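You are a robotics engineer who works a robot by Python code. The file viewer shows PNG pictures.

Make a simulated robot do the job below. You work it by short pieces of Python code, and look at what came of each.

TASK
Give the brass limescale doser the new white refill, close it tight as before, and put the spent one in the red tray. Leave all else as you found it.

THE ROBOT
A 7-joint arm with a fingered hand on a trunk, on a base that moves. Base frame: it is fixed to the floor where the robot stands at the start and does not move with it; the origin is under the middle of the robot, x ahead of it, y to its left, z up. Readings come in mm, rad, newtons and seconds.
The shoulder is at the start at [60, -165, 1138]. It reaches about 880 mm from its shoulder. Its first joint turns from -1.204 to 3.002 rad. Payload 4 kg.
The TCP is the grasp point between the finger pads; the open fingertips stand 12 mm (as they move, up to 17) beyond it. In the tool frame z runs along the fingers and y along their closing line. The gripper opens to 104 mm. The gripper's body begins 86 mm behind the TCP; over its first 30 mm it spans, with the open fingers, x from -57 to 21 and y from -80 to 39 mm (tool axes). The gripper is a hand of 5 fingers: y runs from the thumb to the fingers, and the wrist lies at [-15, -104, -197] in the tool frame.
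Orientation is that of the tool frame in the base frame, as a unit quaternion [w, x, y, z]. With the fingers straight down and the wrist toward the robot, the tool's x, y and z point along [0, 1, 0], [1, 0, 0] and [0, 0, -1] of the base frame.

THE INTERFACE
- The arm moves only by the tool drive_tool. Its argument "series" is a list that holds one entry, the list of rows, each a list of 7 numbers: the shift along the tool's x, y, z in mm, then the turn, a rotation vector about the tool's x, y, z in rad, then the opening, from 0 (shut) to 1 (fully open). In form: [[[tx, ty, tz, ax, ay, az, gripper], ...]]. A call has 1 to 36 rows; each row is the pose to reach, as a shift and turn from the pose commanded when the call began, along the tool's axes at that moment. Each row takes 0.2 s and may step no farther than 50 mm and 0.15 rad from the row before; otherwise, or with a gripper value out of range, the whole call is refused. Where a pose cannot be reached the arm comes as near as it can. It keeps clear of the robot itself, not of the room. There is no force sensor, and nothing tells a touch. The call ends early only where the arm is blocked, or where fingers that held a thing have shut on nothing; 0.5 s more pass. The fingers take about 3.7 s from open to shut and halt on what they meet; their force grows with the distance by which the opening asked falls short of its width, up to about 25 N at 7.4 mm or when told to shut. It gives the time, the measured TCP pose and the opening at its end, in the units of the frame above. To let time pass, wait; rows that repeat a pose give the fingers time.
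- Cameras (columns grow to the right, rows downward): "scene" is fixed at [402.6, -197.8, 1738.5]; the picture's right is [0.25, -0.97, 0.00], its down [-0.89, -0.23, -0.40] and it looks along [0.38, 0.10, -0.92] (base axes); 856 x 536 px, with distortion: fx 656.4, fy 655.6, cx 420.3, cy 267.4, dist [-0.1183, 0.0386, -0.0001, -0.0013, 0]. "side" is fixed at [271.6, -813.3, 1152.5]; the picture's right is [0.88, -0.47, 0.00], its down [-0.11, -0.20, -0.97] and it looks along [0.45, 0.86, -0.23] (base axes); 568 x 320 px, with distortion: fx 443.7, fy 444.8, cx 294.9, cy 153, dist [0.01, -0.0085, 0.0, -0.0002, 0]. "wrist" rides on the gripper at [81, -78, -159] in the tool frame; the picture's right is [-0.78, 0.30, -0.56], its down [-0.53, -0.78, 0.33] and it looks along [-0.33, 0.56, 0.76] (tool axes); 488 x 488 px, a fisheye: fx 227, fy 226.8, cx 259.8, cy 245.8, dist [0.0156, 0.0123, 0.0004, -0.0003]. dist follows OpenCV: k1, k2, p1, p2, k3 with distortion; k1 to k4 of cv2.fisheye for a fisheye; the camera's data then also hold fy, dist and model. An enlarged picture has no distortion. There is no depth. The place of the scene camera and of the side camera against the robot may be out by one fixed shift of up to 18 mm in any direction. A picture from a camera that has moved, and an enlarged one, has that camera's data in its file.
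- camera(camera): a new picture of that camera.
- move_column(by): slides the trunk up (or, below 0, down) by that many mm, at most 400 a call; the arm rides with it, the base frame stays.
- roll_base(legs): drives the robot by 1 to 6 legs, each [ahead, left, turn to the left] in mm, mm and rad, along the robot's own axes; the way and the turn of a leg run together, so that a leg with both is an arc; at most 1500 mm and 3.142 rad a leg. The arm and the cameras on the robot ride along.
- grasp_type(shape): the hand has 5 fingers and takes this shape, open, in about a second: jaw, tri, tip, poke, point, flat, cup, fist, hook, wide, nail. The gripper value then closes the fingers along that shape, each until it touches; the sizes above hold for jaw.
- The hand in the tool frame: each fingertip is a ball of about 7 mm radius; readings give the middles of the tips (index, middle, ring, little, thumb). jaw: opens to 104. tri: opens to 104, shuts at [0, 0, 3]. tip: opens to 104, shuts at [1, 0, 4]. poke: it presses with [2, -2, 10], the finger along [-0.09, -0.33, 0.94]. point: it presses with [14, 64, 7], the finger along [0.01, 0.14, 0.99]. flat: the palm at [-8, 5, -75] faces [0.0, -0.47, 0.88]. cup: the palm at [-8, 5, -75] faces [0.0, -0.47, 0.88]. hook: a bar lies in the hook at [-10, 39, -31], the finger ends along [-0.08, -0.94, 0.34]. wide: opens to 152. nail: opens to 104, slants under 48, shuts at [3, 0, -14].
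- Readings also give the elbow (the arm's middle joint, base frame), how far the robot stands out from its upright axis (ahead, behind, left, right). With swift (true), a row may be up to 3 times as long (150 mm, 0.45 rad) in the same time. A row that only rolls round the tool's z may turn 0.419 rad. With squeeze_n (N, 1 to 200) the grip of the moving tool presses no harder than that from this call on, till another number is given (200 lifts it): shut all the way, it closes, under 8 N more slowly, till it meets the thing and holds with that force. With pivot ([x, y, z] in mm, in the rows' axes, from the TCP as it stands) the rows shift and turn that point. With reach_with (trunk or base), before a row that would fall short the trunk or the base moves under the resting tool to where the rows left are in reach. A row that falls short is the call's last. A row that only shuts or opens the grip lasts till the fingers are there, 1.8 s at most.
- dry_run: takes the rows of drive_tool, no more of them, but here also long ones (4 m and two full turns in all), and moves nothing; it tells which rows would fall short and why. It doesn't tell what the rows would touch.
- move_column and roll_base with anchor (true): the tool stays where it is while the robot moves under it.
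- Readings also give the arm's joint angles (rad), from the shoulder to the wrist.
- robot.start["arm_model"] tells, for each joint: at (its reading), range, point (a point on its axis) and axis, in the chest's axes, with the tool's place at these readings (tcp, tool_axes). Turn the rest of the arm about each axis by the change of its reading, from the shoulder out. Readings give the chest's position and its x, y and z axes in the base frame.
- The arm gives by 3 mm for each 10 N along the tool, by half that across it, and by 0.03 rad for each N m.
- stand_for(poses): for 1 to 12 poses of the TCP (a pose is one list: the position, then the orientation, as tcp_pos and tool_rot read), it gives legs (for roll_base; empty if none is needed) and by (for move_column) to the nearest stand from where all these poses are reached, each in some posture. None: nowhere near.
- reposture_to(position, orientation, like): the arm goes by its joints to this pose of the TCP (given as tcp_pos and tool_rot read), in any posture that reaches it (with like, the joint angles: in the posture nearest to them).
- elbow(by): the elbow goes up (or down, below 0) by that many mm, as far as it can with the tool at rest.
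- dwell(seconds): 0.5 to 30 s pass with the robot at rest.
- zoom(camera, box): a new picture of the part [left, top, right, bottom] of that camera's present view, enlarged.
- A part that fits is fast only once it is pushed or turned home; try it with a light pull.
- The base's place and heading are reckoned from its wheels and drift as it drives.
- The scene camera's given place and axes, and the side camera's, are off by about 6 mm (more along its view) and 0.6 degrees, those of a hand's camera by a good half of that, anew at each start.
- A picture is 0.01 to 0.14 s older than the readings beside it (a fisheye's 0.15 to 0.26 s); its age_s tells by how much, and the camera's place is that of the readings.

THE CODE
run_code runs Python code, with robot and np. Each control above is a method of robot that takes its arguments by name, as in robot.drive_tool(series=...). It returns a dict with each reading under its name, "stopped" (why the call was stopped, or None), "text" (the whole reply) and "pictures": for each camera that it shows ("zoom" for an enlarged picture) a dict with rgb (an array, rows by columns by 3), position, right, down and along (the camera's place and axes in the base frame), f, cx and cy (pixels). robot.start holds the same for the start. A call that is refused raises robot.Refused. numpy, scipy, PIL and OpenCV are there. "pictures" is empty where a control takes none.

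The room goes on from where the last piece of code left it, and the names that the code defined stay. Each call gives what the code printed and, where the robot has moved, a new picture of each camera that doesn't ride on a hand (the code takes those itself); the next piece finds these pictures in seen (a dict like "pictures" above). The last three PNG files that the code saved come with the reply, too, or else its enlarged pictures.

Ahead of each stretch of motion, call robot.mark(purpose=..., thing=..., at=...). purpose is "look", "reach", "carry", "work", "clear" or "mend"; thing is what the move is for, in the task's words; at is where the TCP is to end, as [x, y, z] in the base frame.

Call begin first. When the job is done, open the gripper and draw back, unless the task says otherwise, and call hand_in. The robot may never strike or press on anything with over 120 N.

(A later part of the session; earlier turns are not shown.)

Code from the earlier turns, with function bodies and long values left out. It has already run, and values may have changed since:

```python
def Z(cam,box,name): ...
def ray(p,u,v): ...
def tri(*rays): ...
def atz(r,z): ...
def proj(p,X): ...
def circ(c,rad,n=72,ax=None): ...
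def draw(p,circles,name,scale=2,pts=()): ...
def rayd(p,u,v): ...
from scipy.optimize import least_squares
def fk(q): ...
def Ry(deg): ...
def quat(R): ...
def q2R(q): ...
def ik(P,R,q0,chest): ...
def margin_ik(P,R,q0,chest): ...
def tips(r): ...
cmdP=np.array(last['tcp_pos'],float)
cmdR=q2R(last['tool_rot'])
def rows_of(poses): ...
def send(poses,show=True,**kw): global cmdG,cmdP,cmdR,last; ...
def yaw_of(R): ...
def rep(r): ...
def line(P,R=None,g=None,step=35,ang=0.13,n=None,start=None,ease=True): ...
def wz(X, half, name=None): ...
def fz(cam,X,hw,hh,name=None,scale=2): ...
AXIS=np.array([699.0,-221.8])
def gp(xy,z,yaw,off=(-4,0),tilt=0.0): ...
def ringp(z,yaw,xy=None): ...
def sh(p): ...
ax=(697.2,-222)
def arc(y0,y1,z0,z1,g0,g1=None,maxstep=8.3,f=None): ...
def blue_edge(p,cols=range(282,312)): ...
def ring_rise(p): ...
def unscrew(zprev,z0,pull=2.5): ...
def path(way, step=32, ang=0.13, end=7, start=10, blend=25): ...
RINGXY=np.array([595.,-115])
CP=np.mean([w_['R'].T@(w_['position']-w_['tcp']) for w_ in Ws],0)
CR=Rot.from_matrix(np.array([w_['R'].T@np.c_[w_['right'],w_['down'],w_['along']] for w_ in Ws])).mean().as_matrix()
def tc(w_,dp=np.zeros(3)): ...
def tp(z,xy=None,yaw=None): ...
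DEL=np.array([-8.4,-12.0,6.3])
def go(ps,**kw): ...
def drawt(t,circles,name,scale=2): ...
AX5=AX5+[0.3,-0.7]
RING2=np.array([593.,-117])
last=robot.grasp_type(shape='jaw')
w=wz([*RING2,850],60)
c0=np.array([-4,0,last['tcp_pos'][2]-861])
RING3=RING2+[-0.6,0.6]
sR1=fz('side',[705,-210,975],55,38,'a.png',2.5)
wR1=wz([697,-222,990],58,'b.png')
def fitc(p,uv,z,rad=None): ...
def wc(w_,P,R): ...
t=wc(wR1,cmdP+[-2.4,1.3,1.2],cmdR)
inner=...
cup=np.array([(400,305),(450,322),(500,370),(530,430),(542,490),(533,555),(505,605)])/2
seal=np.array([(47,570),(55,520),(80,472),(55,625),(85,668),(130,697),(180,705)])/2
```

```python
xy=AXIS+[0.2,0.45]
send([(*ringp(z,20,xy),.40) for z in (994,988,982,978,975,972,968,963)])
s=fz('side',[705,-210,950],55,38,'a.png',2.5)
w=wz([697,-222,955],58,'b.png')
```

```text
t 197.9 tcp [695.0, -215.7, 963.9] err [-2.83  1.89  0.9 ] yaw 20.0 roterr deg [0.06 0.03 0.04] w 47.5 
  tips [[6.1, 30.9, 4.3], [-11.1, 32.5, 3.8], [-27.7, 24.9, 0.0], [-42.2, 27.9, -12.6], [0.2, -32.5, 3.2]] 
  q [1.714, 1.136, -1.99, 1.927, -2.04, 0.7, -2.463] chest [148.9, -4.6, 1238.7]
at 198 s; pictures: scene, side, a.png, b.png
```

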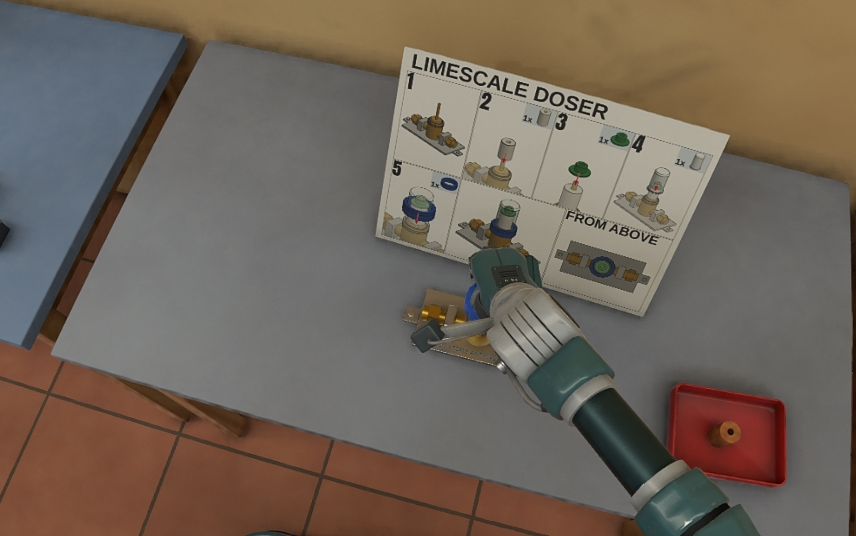

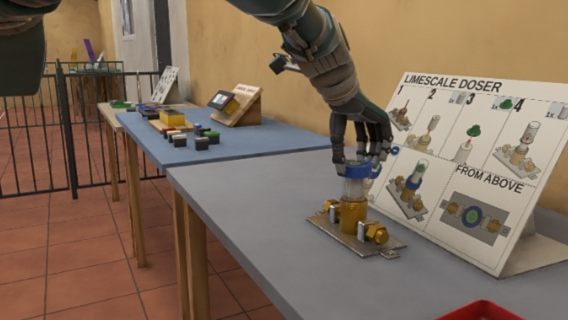

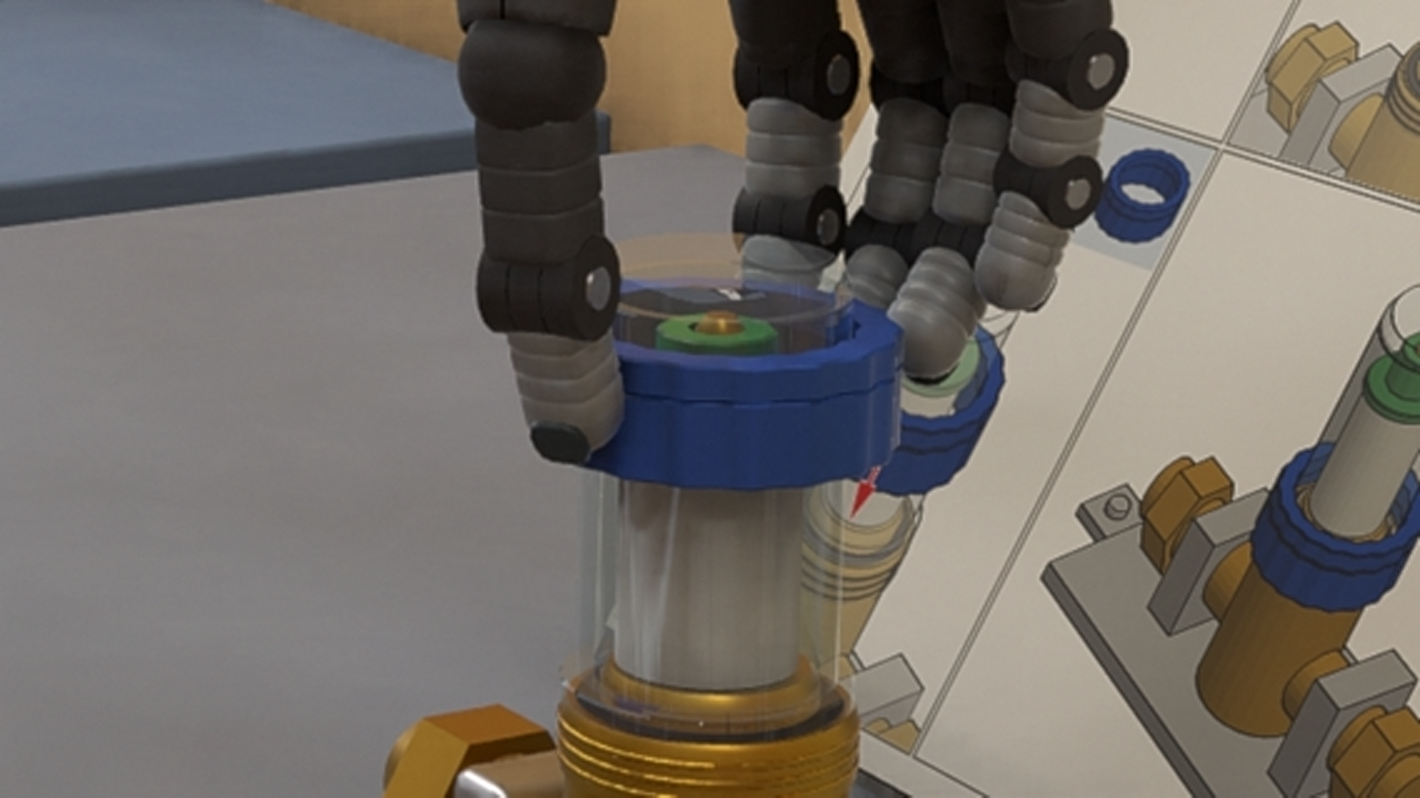

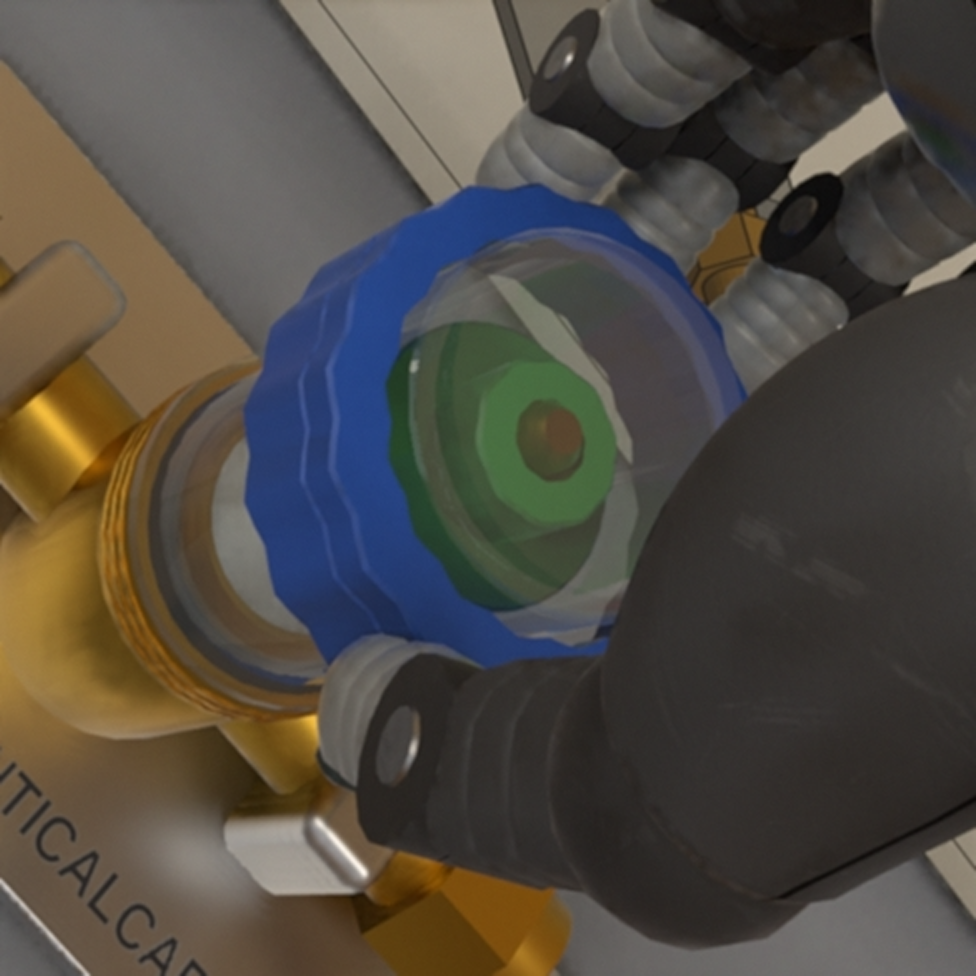

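```python
xy=AXIS+[0.1,0.2]
send([(*ringp(z,20,xy),.40) for z in (957,948,938,930,925,921.5,918.5,916.5,915.3)])
s=fz('side',[705,-210,930],70,48,'a.png',2.5);print(ring_rise(s))
w=wz([697,-222,920],58,'b.png')
z=fz('side',[705,-210,900],36,22,'c.png',2.5)
```

```text
t 200.0 tcp [696.1, -217.0, 919.4] err [-1.63  0.84  4.1 ] yaw 20.0 roterr deg [ 0.02 -0.22 -0.05] w 46.5 
  tips [[6.1, 30.9, 4.3], [-11.2, 31.4, 3.9], [-27.7, 24.9, 0.0], [-42.2, 27.9, -12.6], [0.2, -32.5, 3.2]] 
  q [1.6, 1.107, -1.993, 1.881, -2.171, 0.621, -2.382] chest [146.7, -3.8, 1239.0]
8.971733576997712
at 200 s; pictures: scene, side, a.png, b.png, c.png
```

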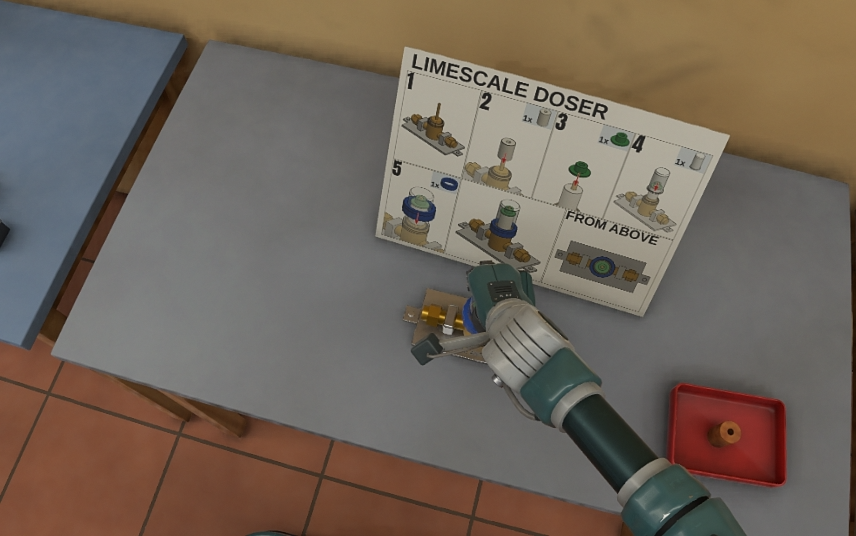

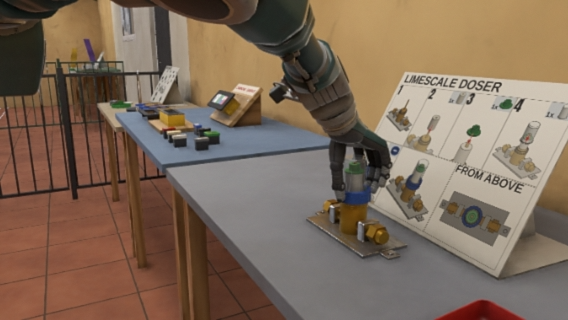

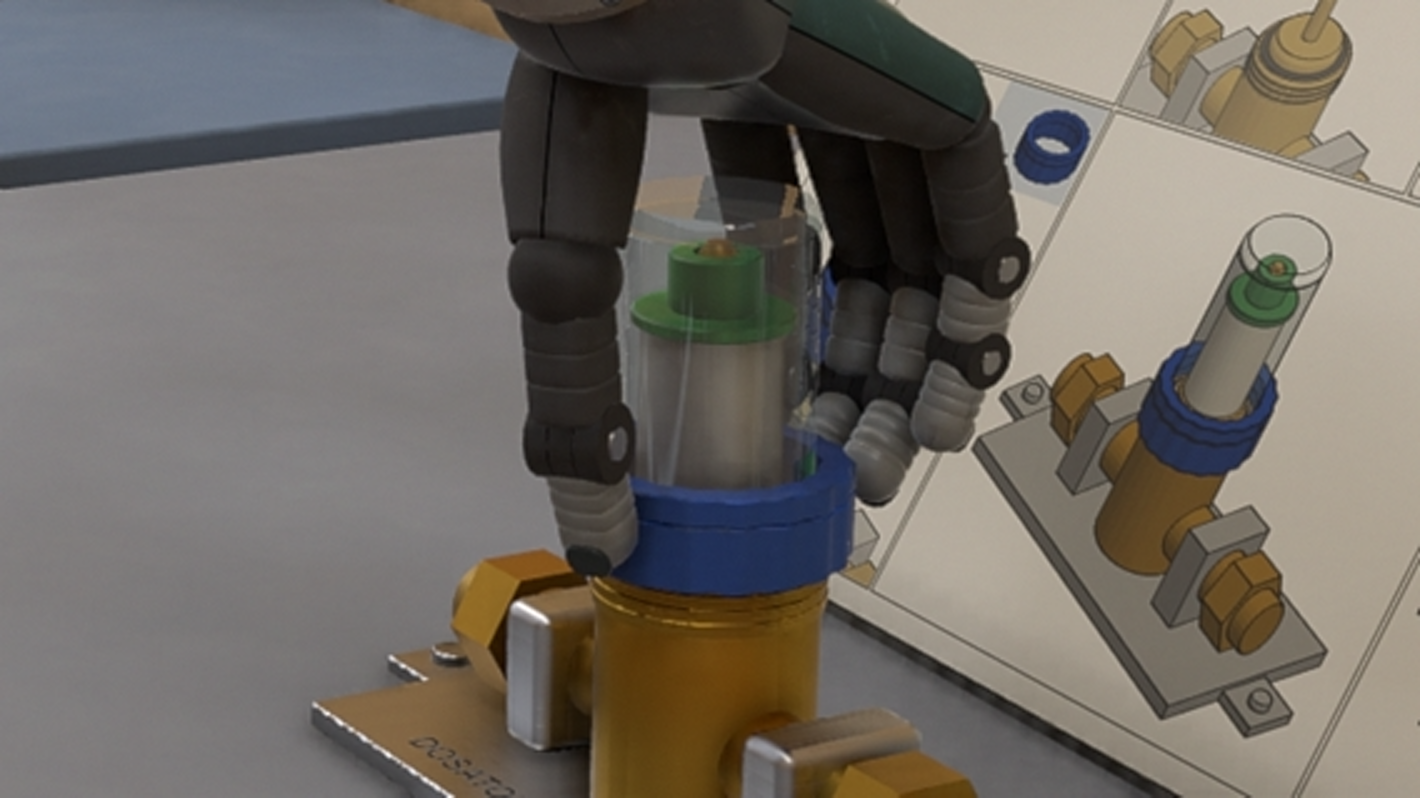

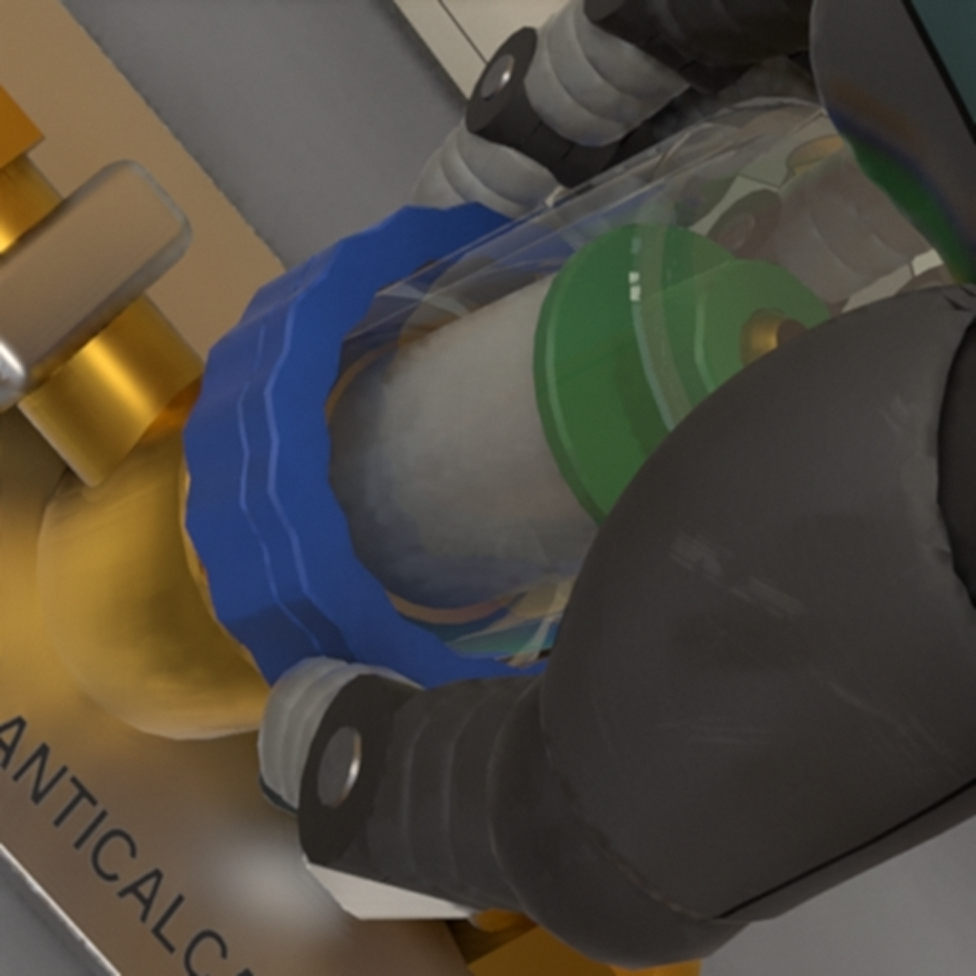

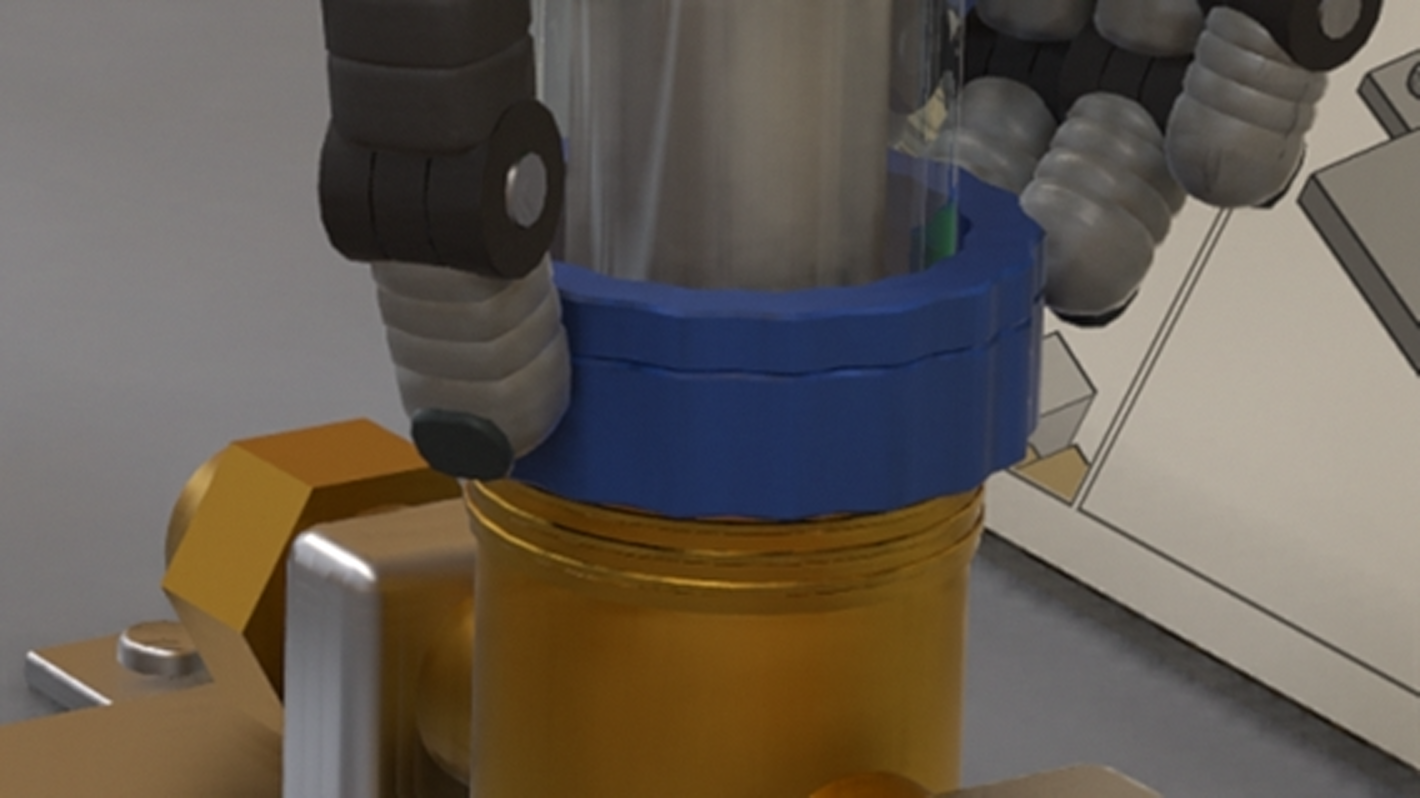

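```python
robot.mark(purpose='work',thing='blue ring of the limescale doser',at=ringp(914.6,-155)[0].tolist())
send(arc(20,-155,915.3,914.6,0.36),squeeze_n=200)
s=fz('side',[705,-210,930],70,48,'a.png',2.5);print(ring_rise(s))
w=wz([697,-222,920],58,'b.png')
```

```text
t 205.0 tcp [699.8, -223.7, 916.6] err [-0.89  1.73  2.  ] yaw -155.1 roterr deg [ 0.1  -0.07 -0.09] w 44.3 
  tips [[6.1, 30.9, 4.3], [-11.2, 32.0, 3.2], [-27.5, 25.0, 0.5], [-42.2, 27.9, -12.6], [0.2, -32.5, 3.2]] 
  q [1.545, 0.452, -1.97, 1.014, -1.307, 1.874, 0.094] chest [149.6, -4.3, 1239.5]
7.7804994113055885
at 205 s; pictures: scene, side, a.png, b.png
```

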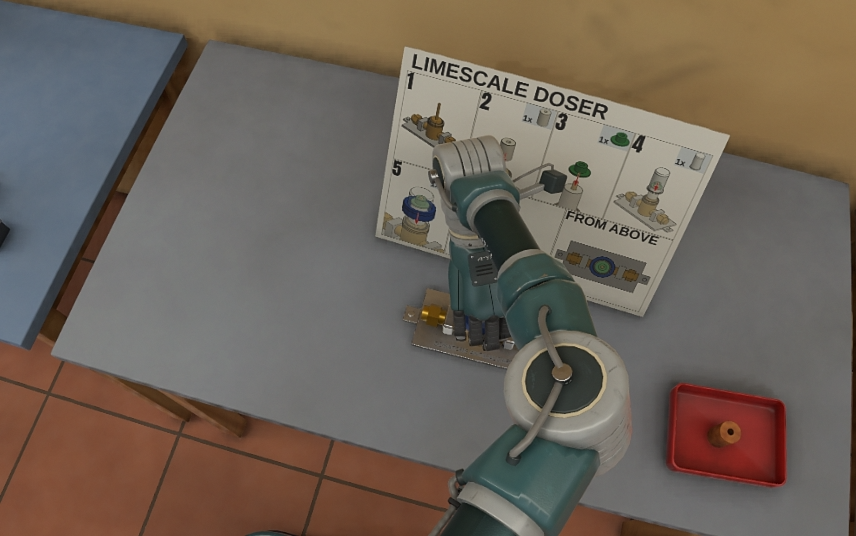

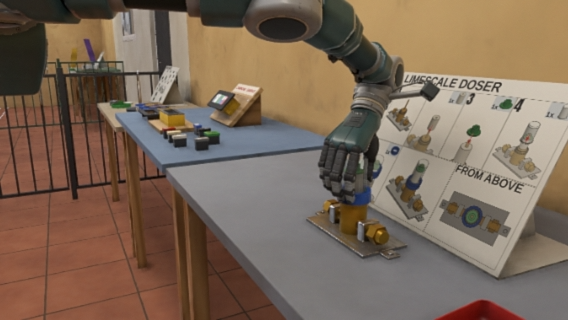

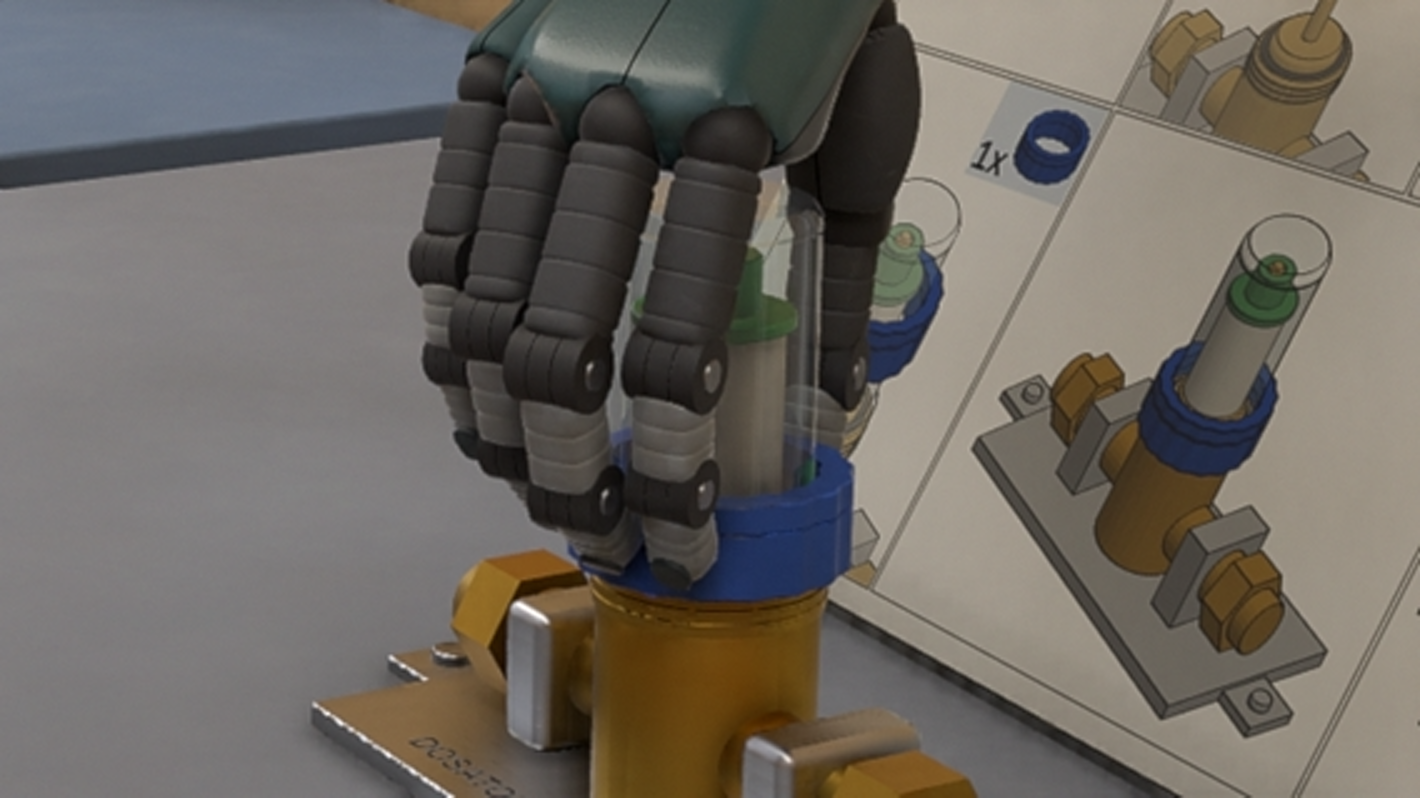

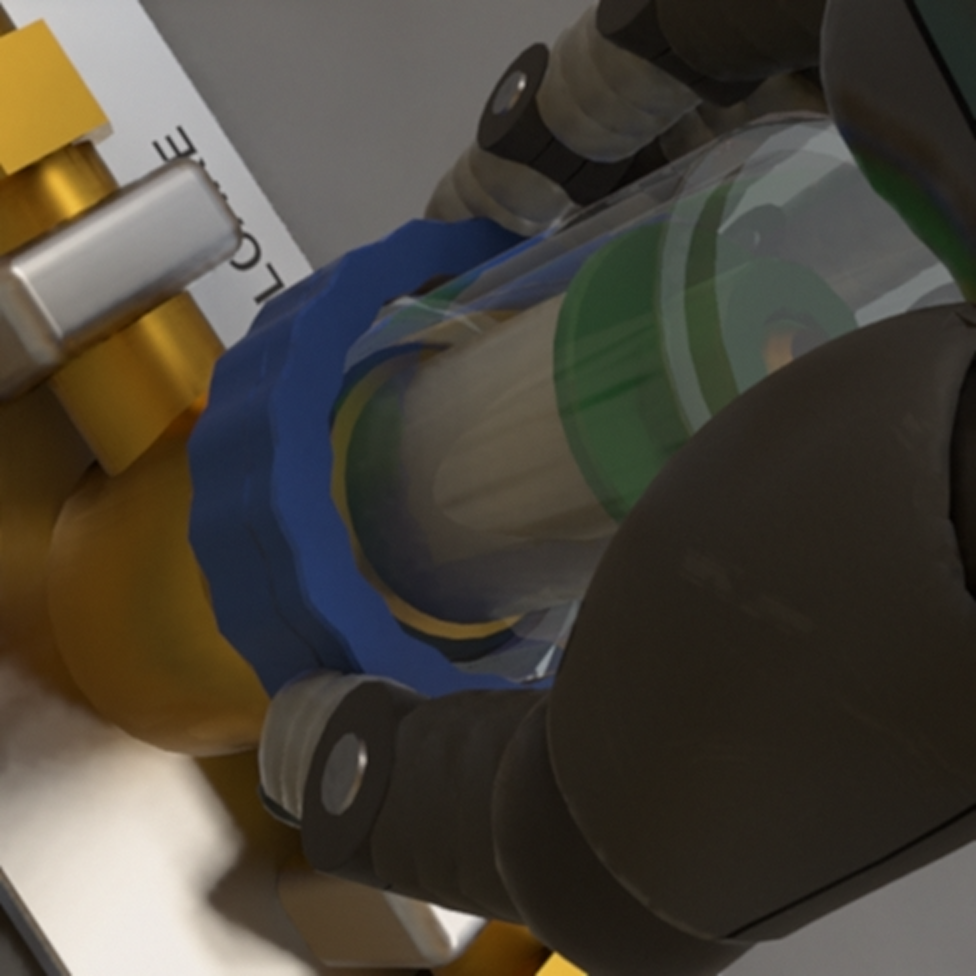

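```python
def screw(z0,y1=-155,ystart=20):
    zprev=cmdZ[0];yprev=cmdZ[1]
    dz=3*(ystart-y1)/360
    robot.mark(purpose='reach',thing='blue ring of the limescale doser',at=ringp(z0,ystart)[0].tolist())
    r=send([(*ringp(zprev,yprev),0.68)]+arc(yprev,ystart,zprev,z0,0.68),show=False);assert not r['stopped']
    robot.mark(purpose='work',thing='blue ring of the limescale doser',at=ringp(z0-dz,y1)[0].tolist())
    r=send([(*ringp(z0,ystart),0.36)]+arc(ystart,y1,z0,z0-dz,0.36));assert not r['stopped']
    cmdZ[:]=[z0-dz,y1]
    s=fz('side',[705,-210,930],70,48,'a.png',2.5)
    w=wz([697,-222,915],58,'b.png')
    return ring_rise(s),s,w
cmdZ=[914.6,-155];rise=7.78
for k in range(4):
    nr,s,w=screw(max(912.2,909.5+rise));print('rise',nr)
    ok=1.0<rise-nr<1.9;rise=nr
    if not ok: break
```

```text
t 217.1 tcp [699.8, -225.5, 916.9] err [-0.89 -0.07  1.08] yaw -155.4 roterr deg [-0.13 -0.2  -0.41] w 43.7 
  tips [[5.9, 30.7, 4.1], [-10.9, 33.3, 5.0], [-27.2, 25.8, -0.5], [-42.8, 27.7, -12.2], [-0.6, -31.7, 3.5]] 
  q [1.536, 0.454, -1.946, 1.016, -1.323, 1.892, 0.105] chest [150.5, -3.6, 1238.8]
rise 6.0198336958843335
t 229.2 tcp [699.3, -226.5, 915.8] err [-1.39 -1.07  1.74] yaw -155.3 roterr deg [-0.61  0.11 -0.24] w 44.4 
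  tips [[5.9, 30.3, 4.0], [-10.3, 32.1, 4.1], [-27.0, 25.0, 0.4], [-42.4, 26.4, -11.6], [1.1, -33.3, 3.1]] 
  q [1.527, 0.452, -1.941, 1.012, -1.337, 1.897, 0.105] chest [150.1, -4.8, 1238.9]
rise 4.676558893758395
t 241.4 tcp [699.6, -224.3, 914.4] err [-1.09  1.13  1.68] yaw -155.1 roterr deg [-0.38 -0.17 -0.09] w 44.7 
  tips [[5.9, 30.4, 5.1], [-9.3, 33.0, 4.3], [-27.1, 26.3, -0.2], [-43.0, 28.7, -12.3], [0.7, -33.0, 2.6]] 
  q [1.532, 0.452, -1.953, 1.016, -1.328, 1.883, 0.101] chest [151.5, -4.2, 1238.3]
rise 3.035255950585727
t 253.9 tcp [699.4, -224.6, 911.2] err [-1.29  0.83  0.12] yaw -155.7 roterr deg [-0.38 -0.18 -0.66] w 44.2 
  tips [[7.2, 31.7, 4.3], [-11.2, 33.3, 3.7], [-27.7, 26.2, -0.2], [-43.7, 28.1, -11.9], [-0.6, -33.5, 2.8]] 
  q [1.525, 0.45, -1.946, 1.009, -1.328, 1.881, 0.106] chest [150.3, -3.6, 1239.3]
rise 1.7954363554023693
at 254 s; pictures: scene, side, a.png, b.png
```

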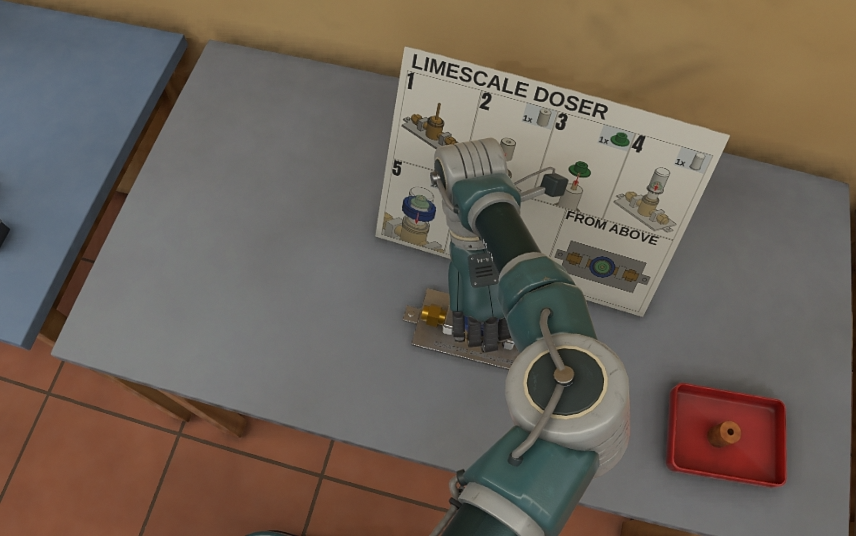

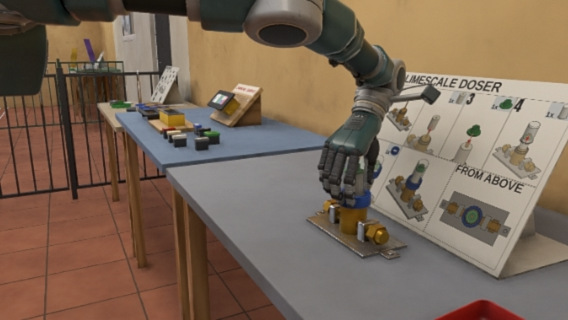

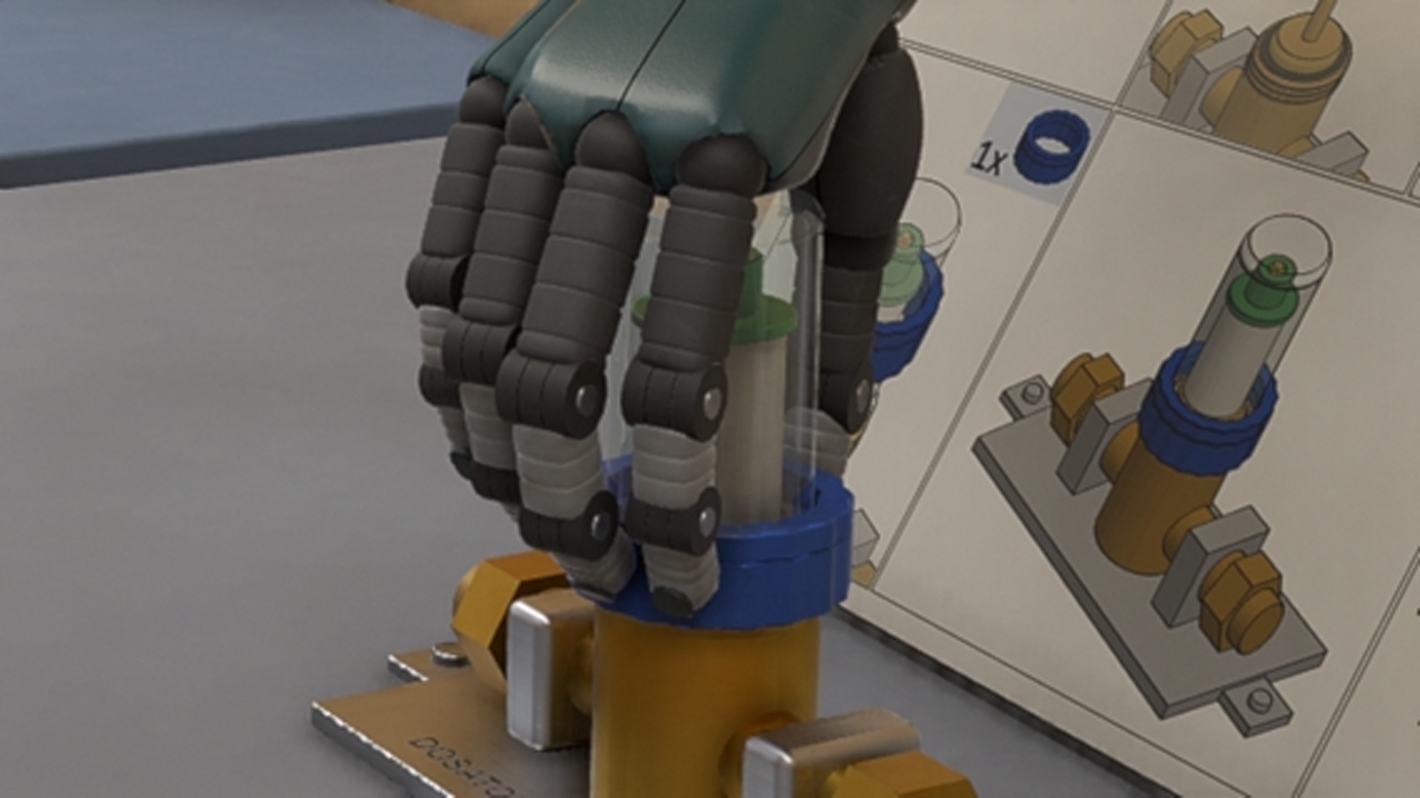

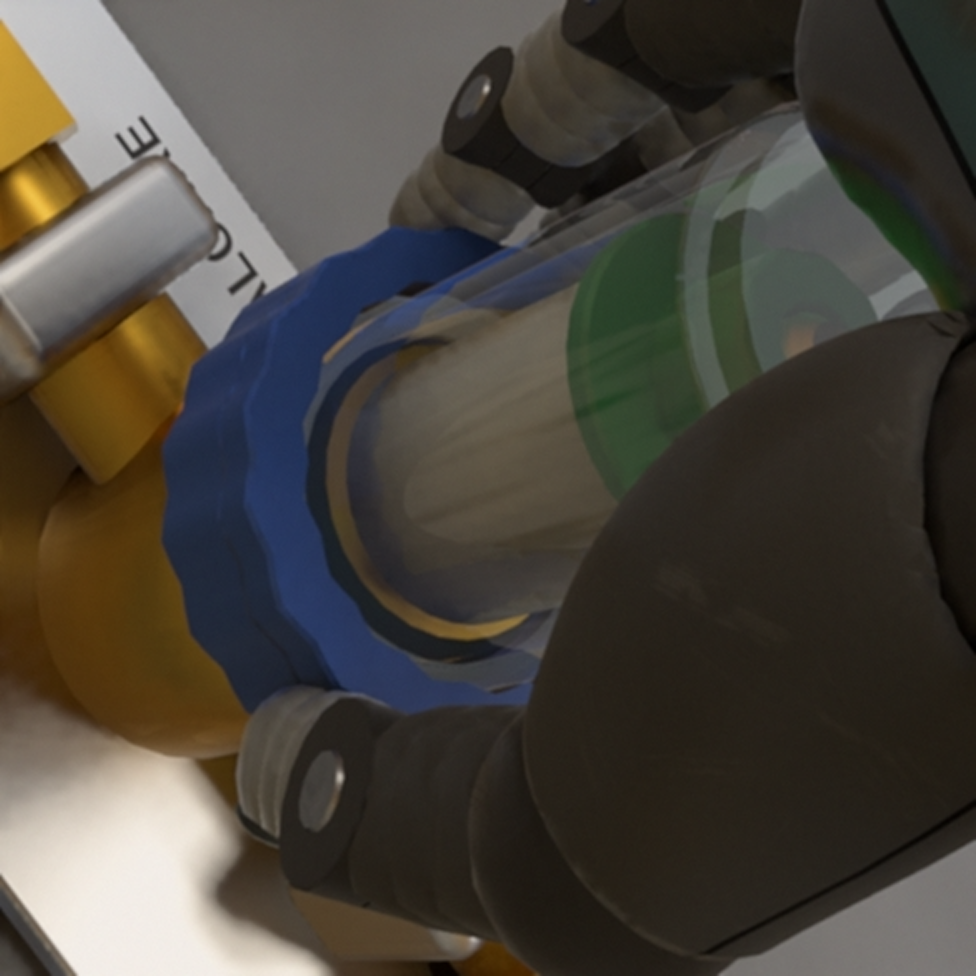

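```python
nr,s,w=screw(912.2);print('rise',nr)
```

```text
t 266.2 tcp [699.7, -224.3, 912.5] err [-0.99  1.13  1.76] yaw -155.3 roterr deg [-0.51  0.05 -0.24] w 43.4 
  tips [[6.3, 29.9, 4.5], [-11.0, 31.7, 3.2], [-26.5, 23.7, -0.1], [-43.8, 26.6, -13.2], [0.2, -32.7, 3.3]] 
  q [1.524, 0.452, -1.939, 1.012, -1.339, 1.89, 0.105] chest [151.1, -4.3, 1238.9]
rise 0.24659481025429125
at 266 s; pictures: scene, side, a.png, b.png
```

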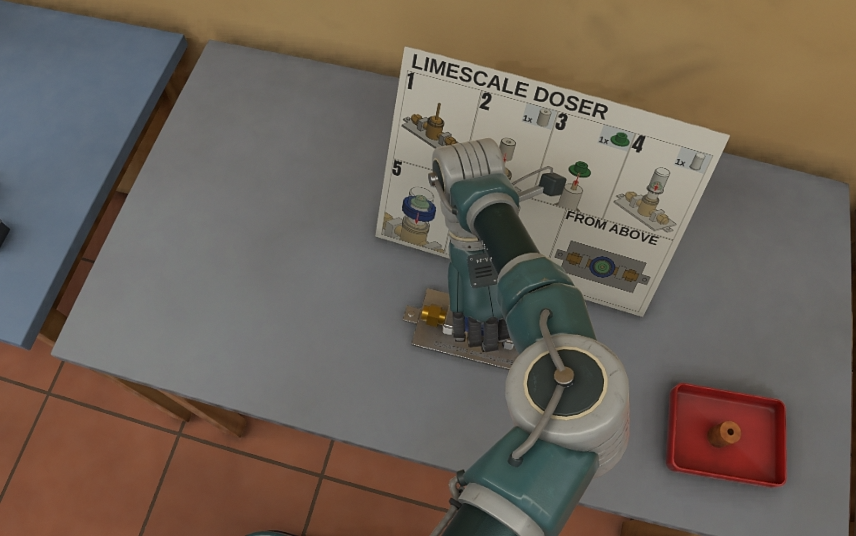

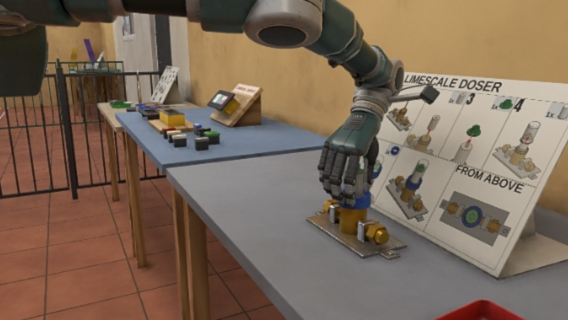

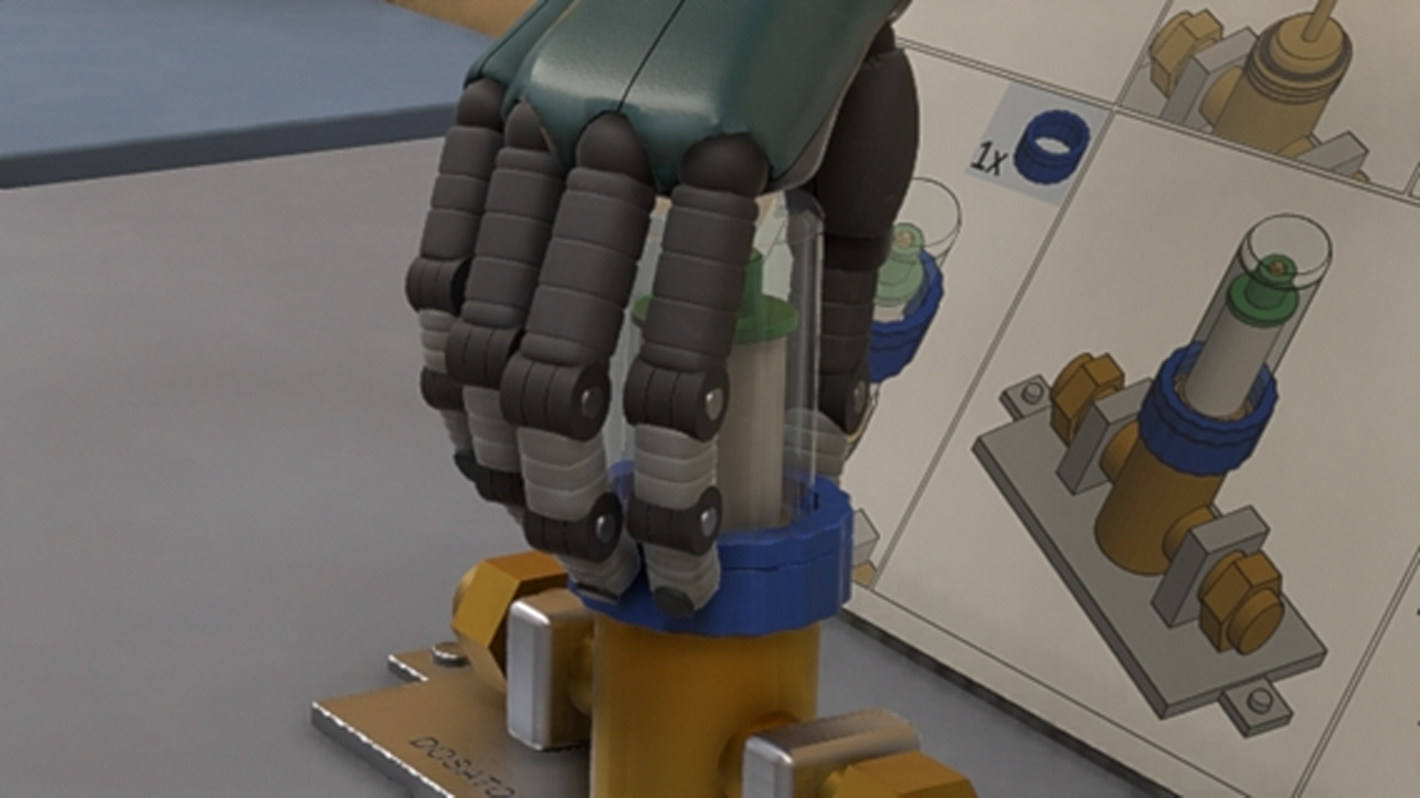

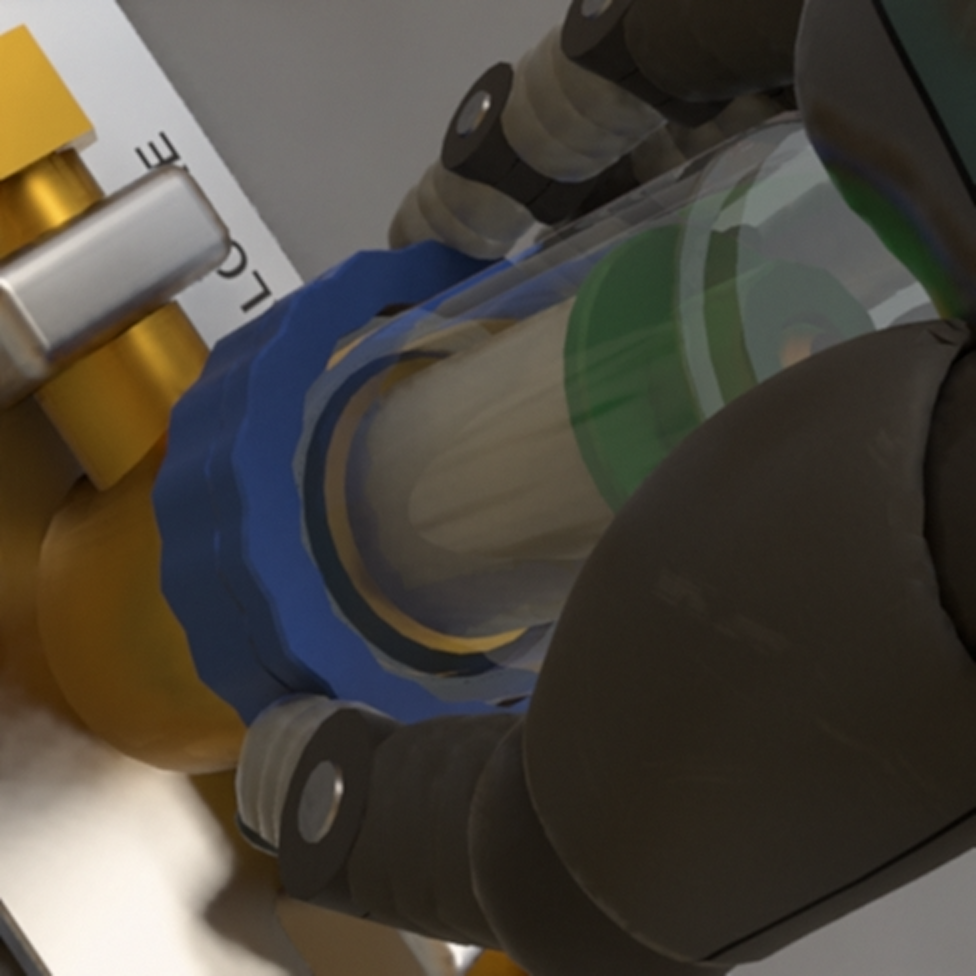

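```python
print([l for l in last['text'].split('\n') if 'allow' in l])
ps=arc(-155,-210,910.74,910.4,0.36)
print(robot.dry_run(series=[rows_of(ps)])['text'])
chest=np.array(last['chest position']);q=np.array(last['joint angles'])
for a in (-170,-185,-200,-210):
    P,R=ringp(911,a);q,e=ik(P,R,q,chest);print(a,q,round(e,2),fk(q)[2][3]+chest,fk(q)[2][5]+chest)
def wfix(name=None):
    z=robot.zoom(camera='wrist',box=[205,240,305,340])['pictures']['zoom']
    z['tcp']=np.array(last['tcp_pos']);z['R']=q2R(last['tool_rot'])
    if name: draw(z,[],name,2)
    return z
wT0=wfix('b.png')
```

```text
["joints allow a turn about the tool's z of: [2.793, -3.142]"]
every row is in reach
fingertips at the last pose, as now bent (base frame): [[666.0, -214.0, 908.0], [672.0, -198.0, 908.0], [687.0, -189.0, 912.0], [693.0, -173.0, 925.0], [723.0, -240.0, 908.0]]
-170 [ 1.48  0.45 -1.89  0.9  -1.24  1.89  0.25] 0.0 [ 520.39 -300.49 1205.81] [ 804.93 -192.01 1105.44]
-185 [ 1.46  0.48 -1.85  0.85 -1.14  1.87  0.44] 0.0 [ 515.85 -309.29 1200.11] [ 809.03 -220.45 1105.44]
-200 [ 1.44  0.53 -1.8   0.85 -1.05  1.81  0.65] 0.0 [ 507.73 -324.9  1196.53] [ 805.63 -248.98 1105.44]
-210 [ 1.43  0.58 -1.78  0.88 -1.    1.75  0.8 ] 0.0 [ 499.86 -338.72 1195.01] [ 799.29 -267.09 1105.44]
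at 266 s; pictures: scene, side, b.png
```

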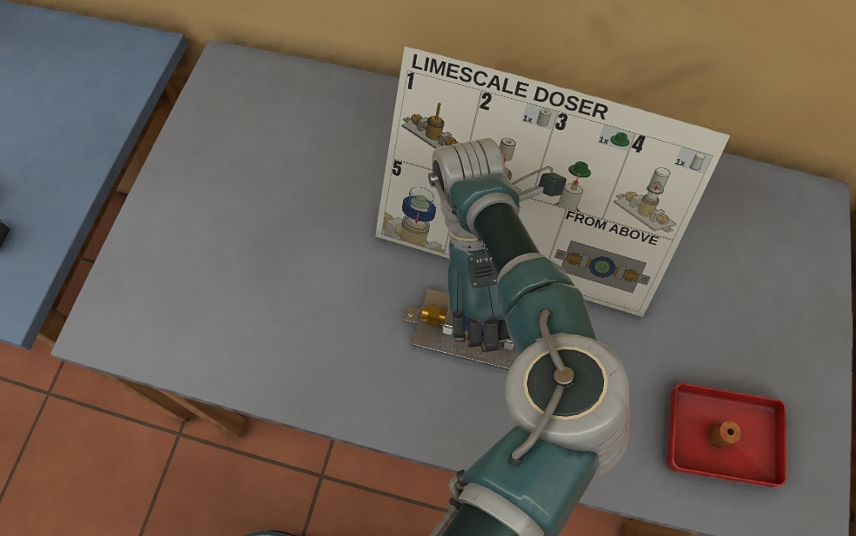

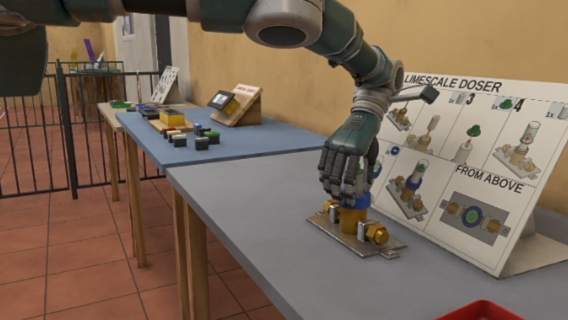

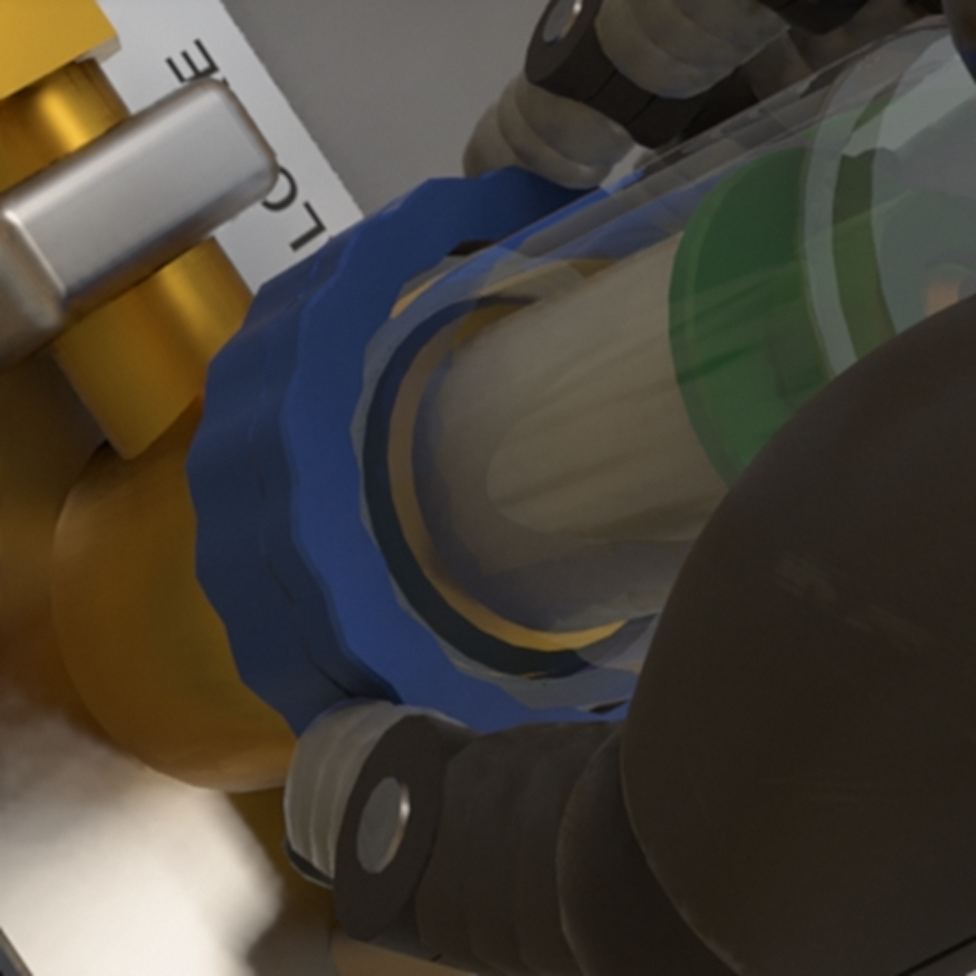

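```python
robot.mark(purpose='work',thing='blue ring of the limescale doser',at=ringp(910.5,-188)[0].tolist())
send(arc(-155,-188,910.74,910.5,0.34,maxstep=6))
s=fz('side',[705,-210,930],70,48,'a.png',2.5);print(ring_rise(s))
wT1=wfix('b.png')
```

```text
t 268.1 tcp [695.8, -225.8, 911.0] err [-2.64 -0.04  0.5 ] yaw 171.6 roterr deg [-0.26  0.14 -0.43] w 42.6 
  tips [[5.8, 29.7, 4.3], [-10.0, 31.7, 4.8], [-26.5, 23.7, -0.1], [-43.8, 26.6, -13.2], [-1.6, -33.0, 3.6]] 
  q [1.466, 0.504, -1.834, 0.878, -1.122, 1.866, 0.513] chest [150.8, -4.5, 1238.9]
0.033844011118198784
at 268 s; pictures: scene, side, a.png, b.png
```

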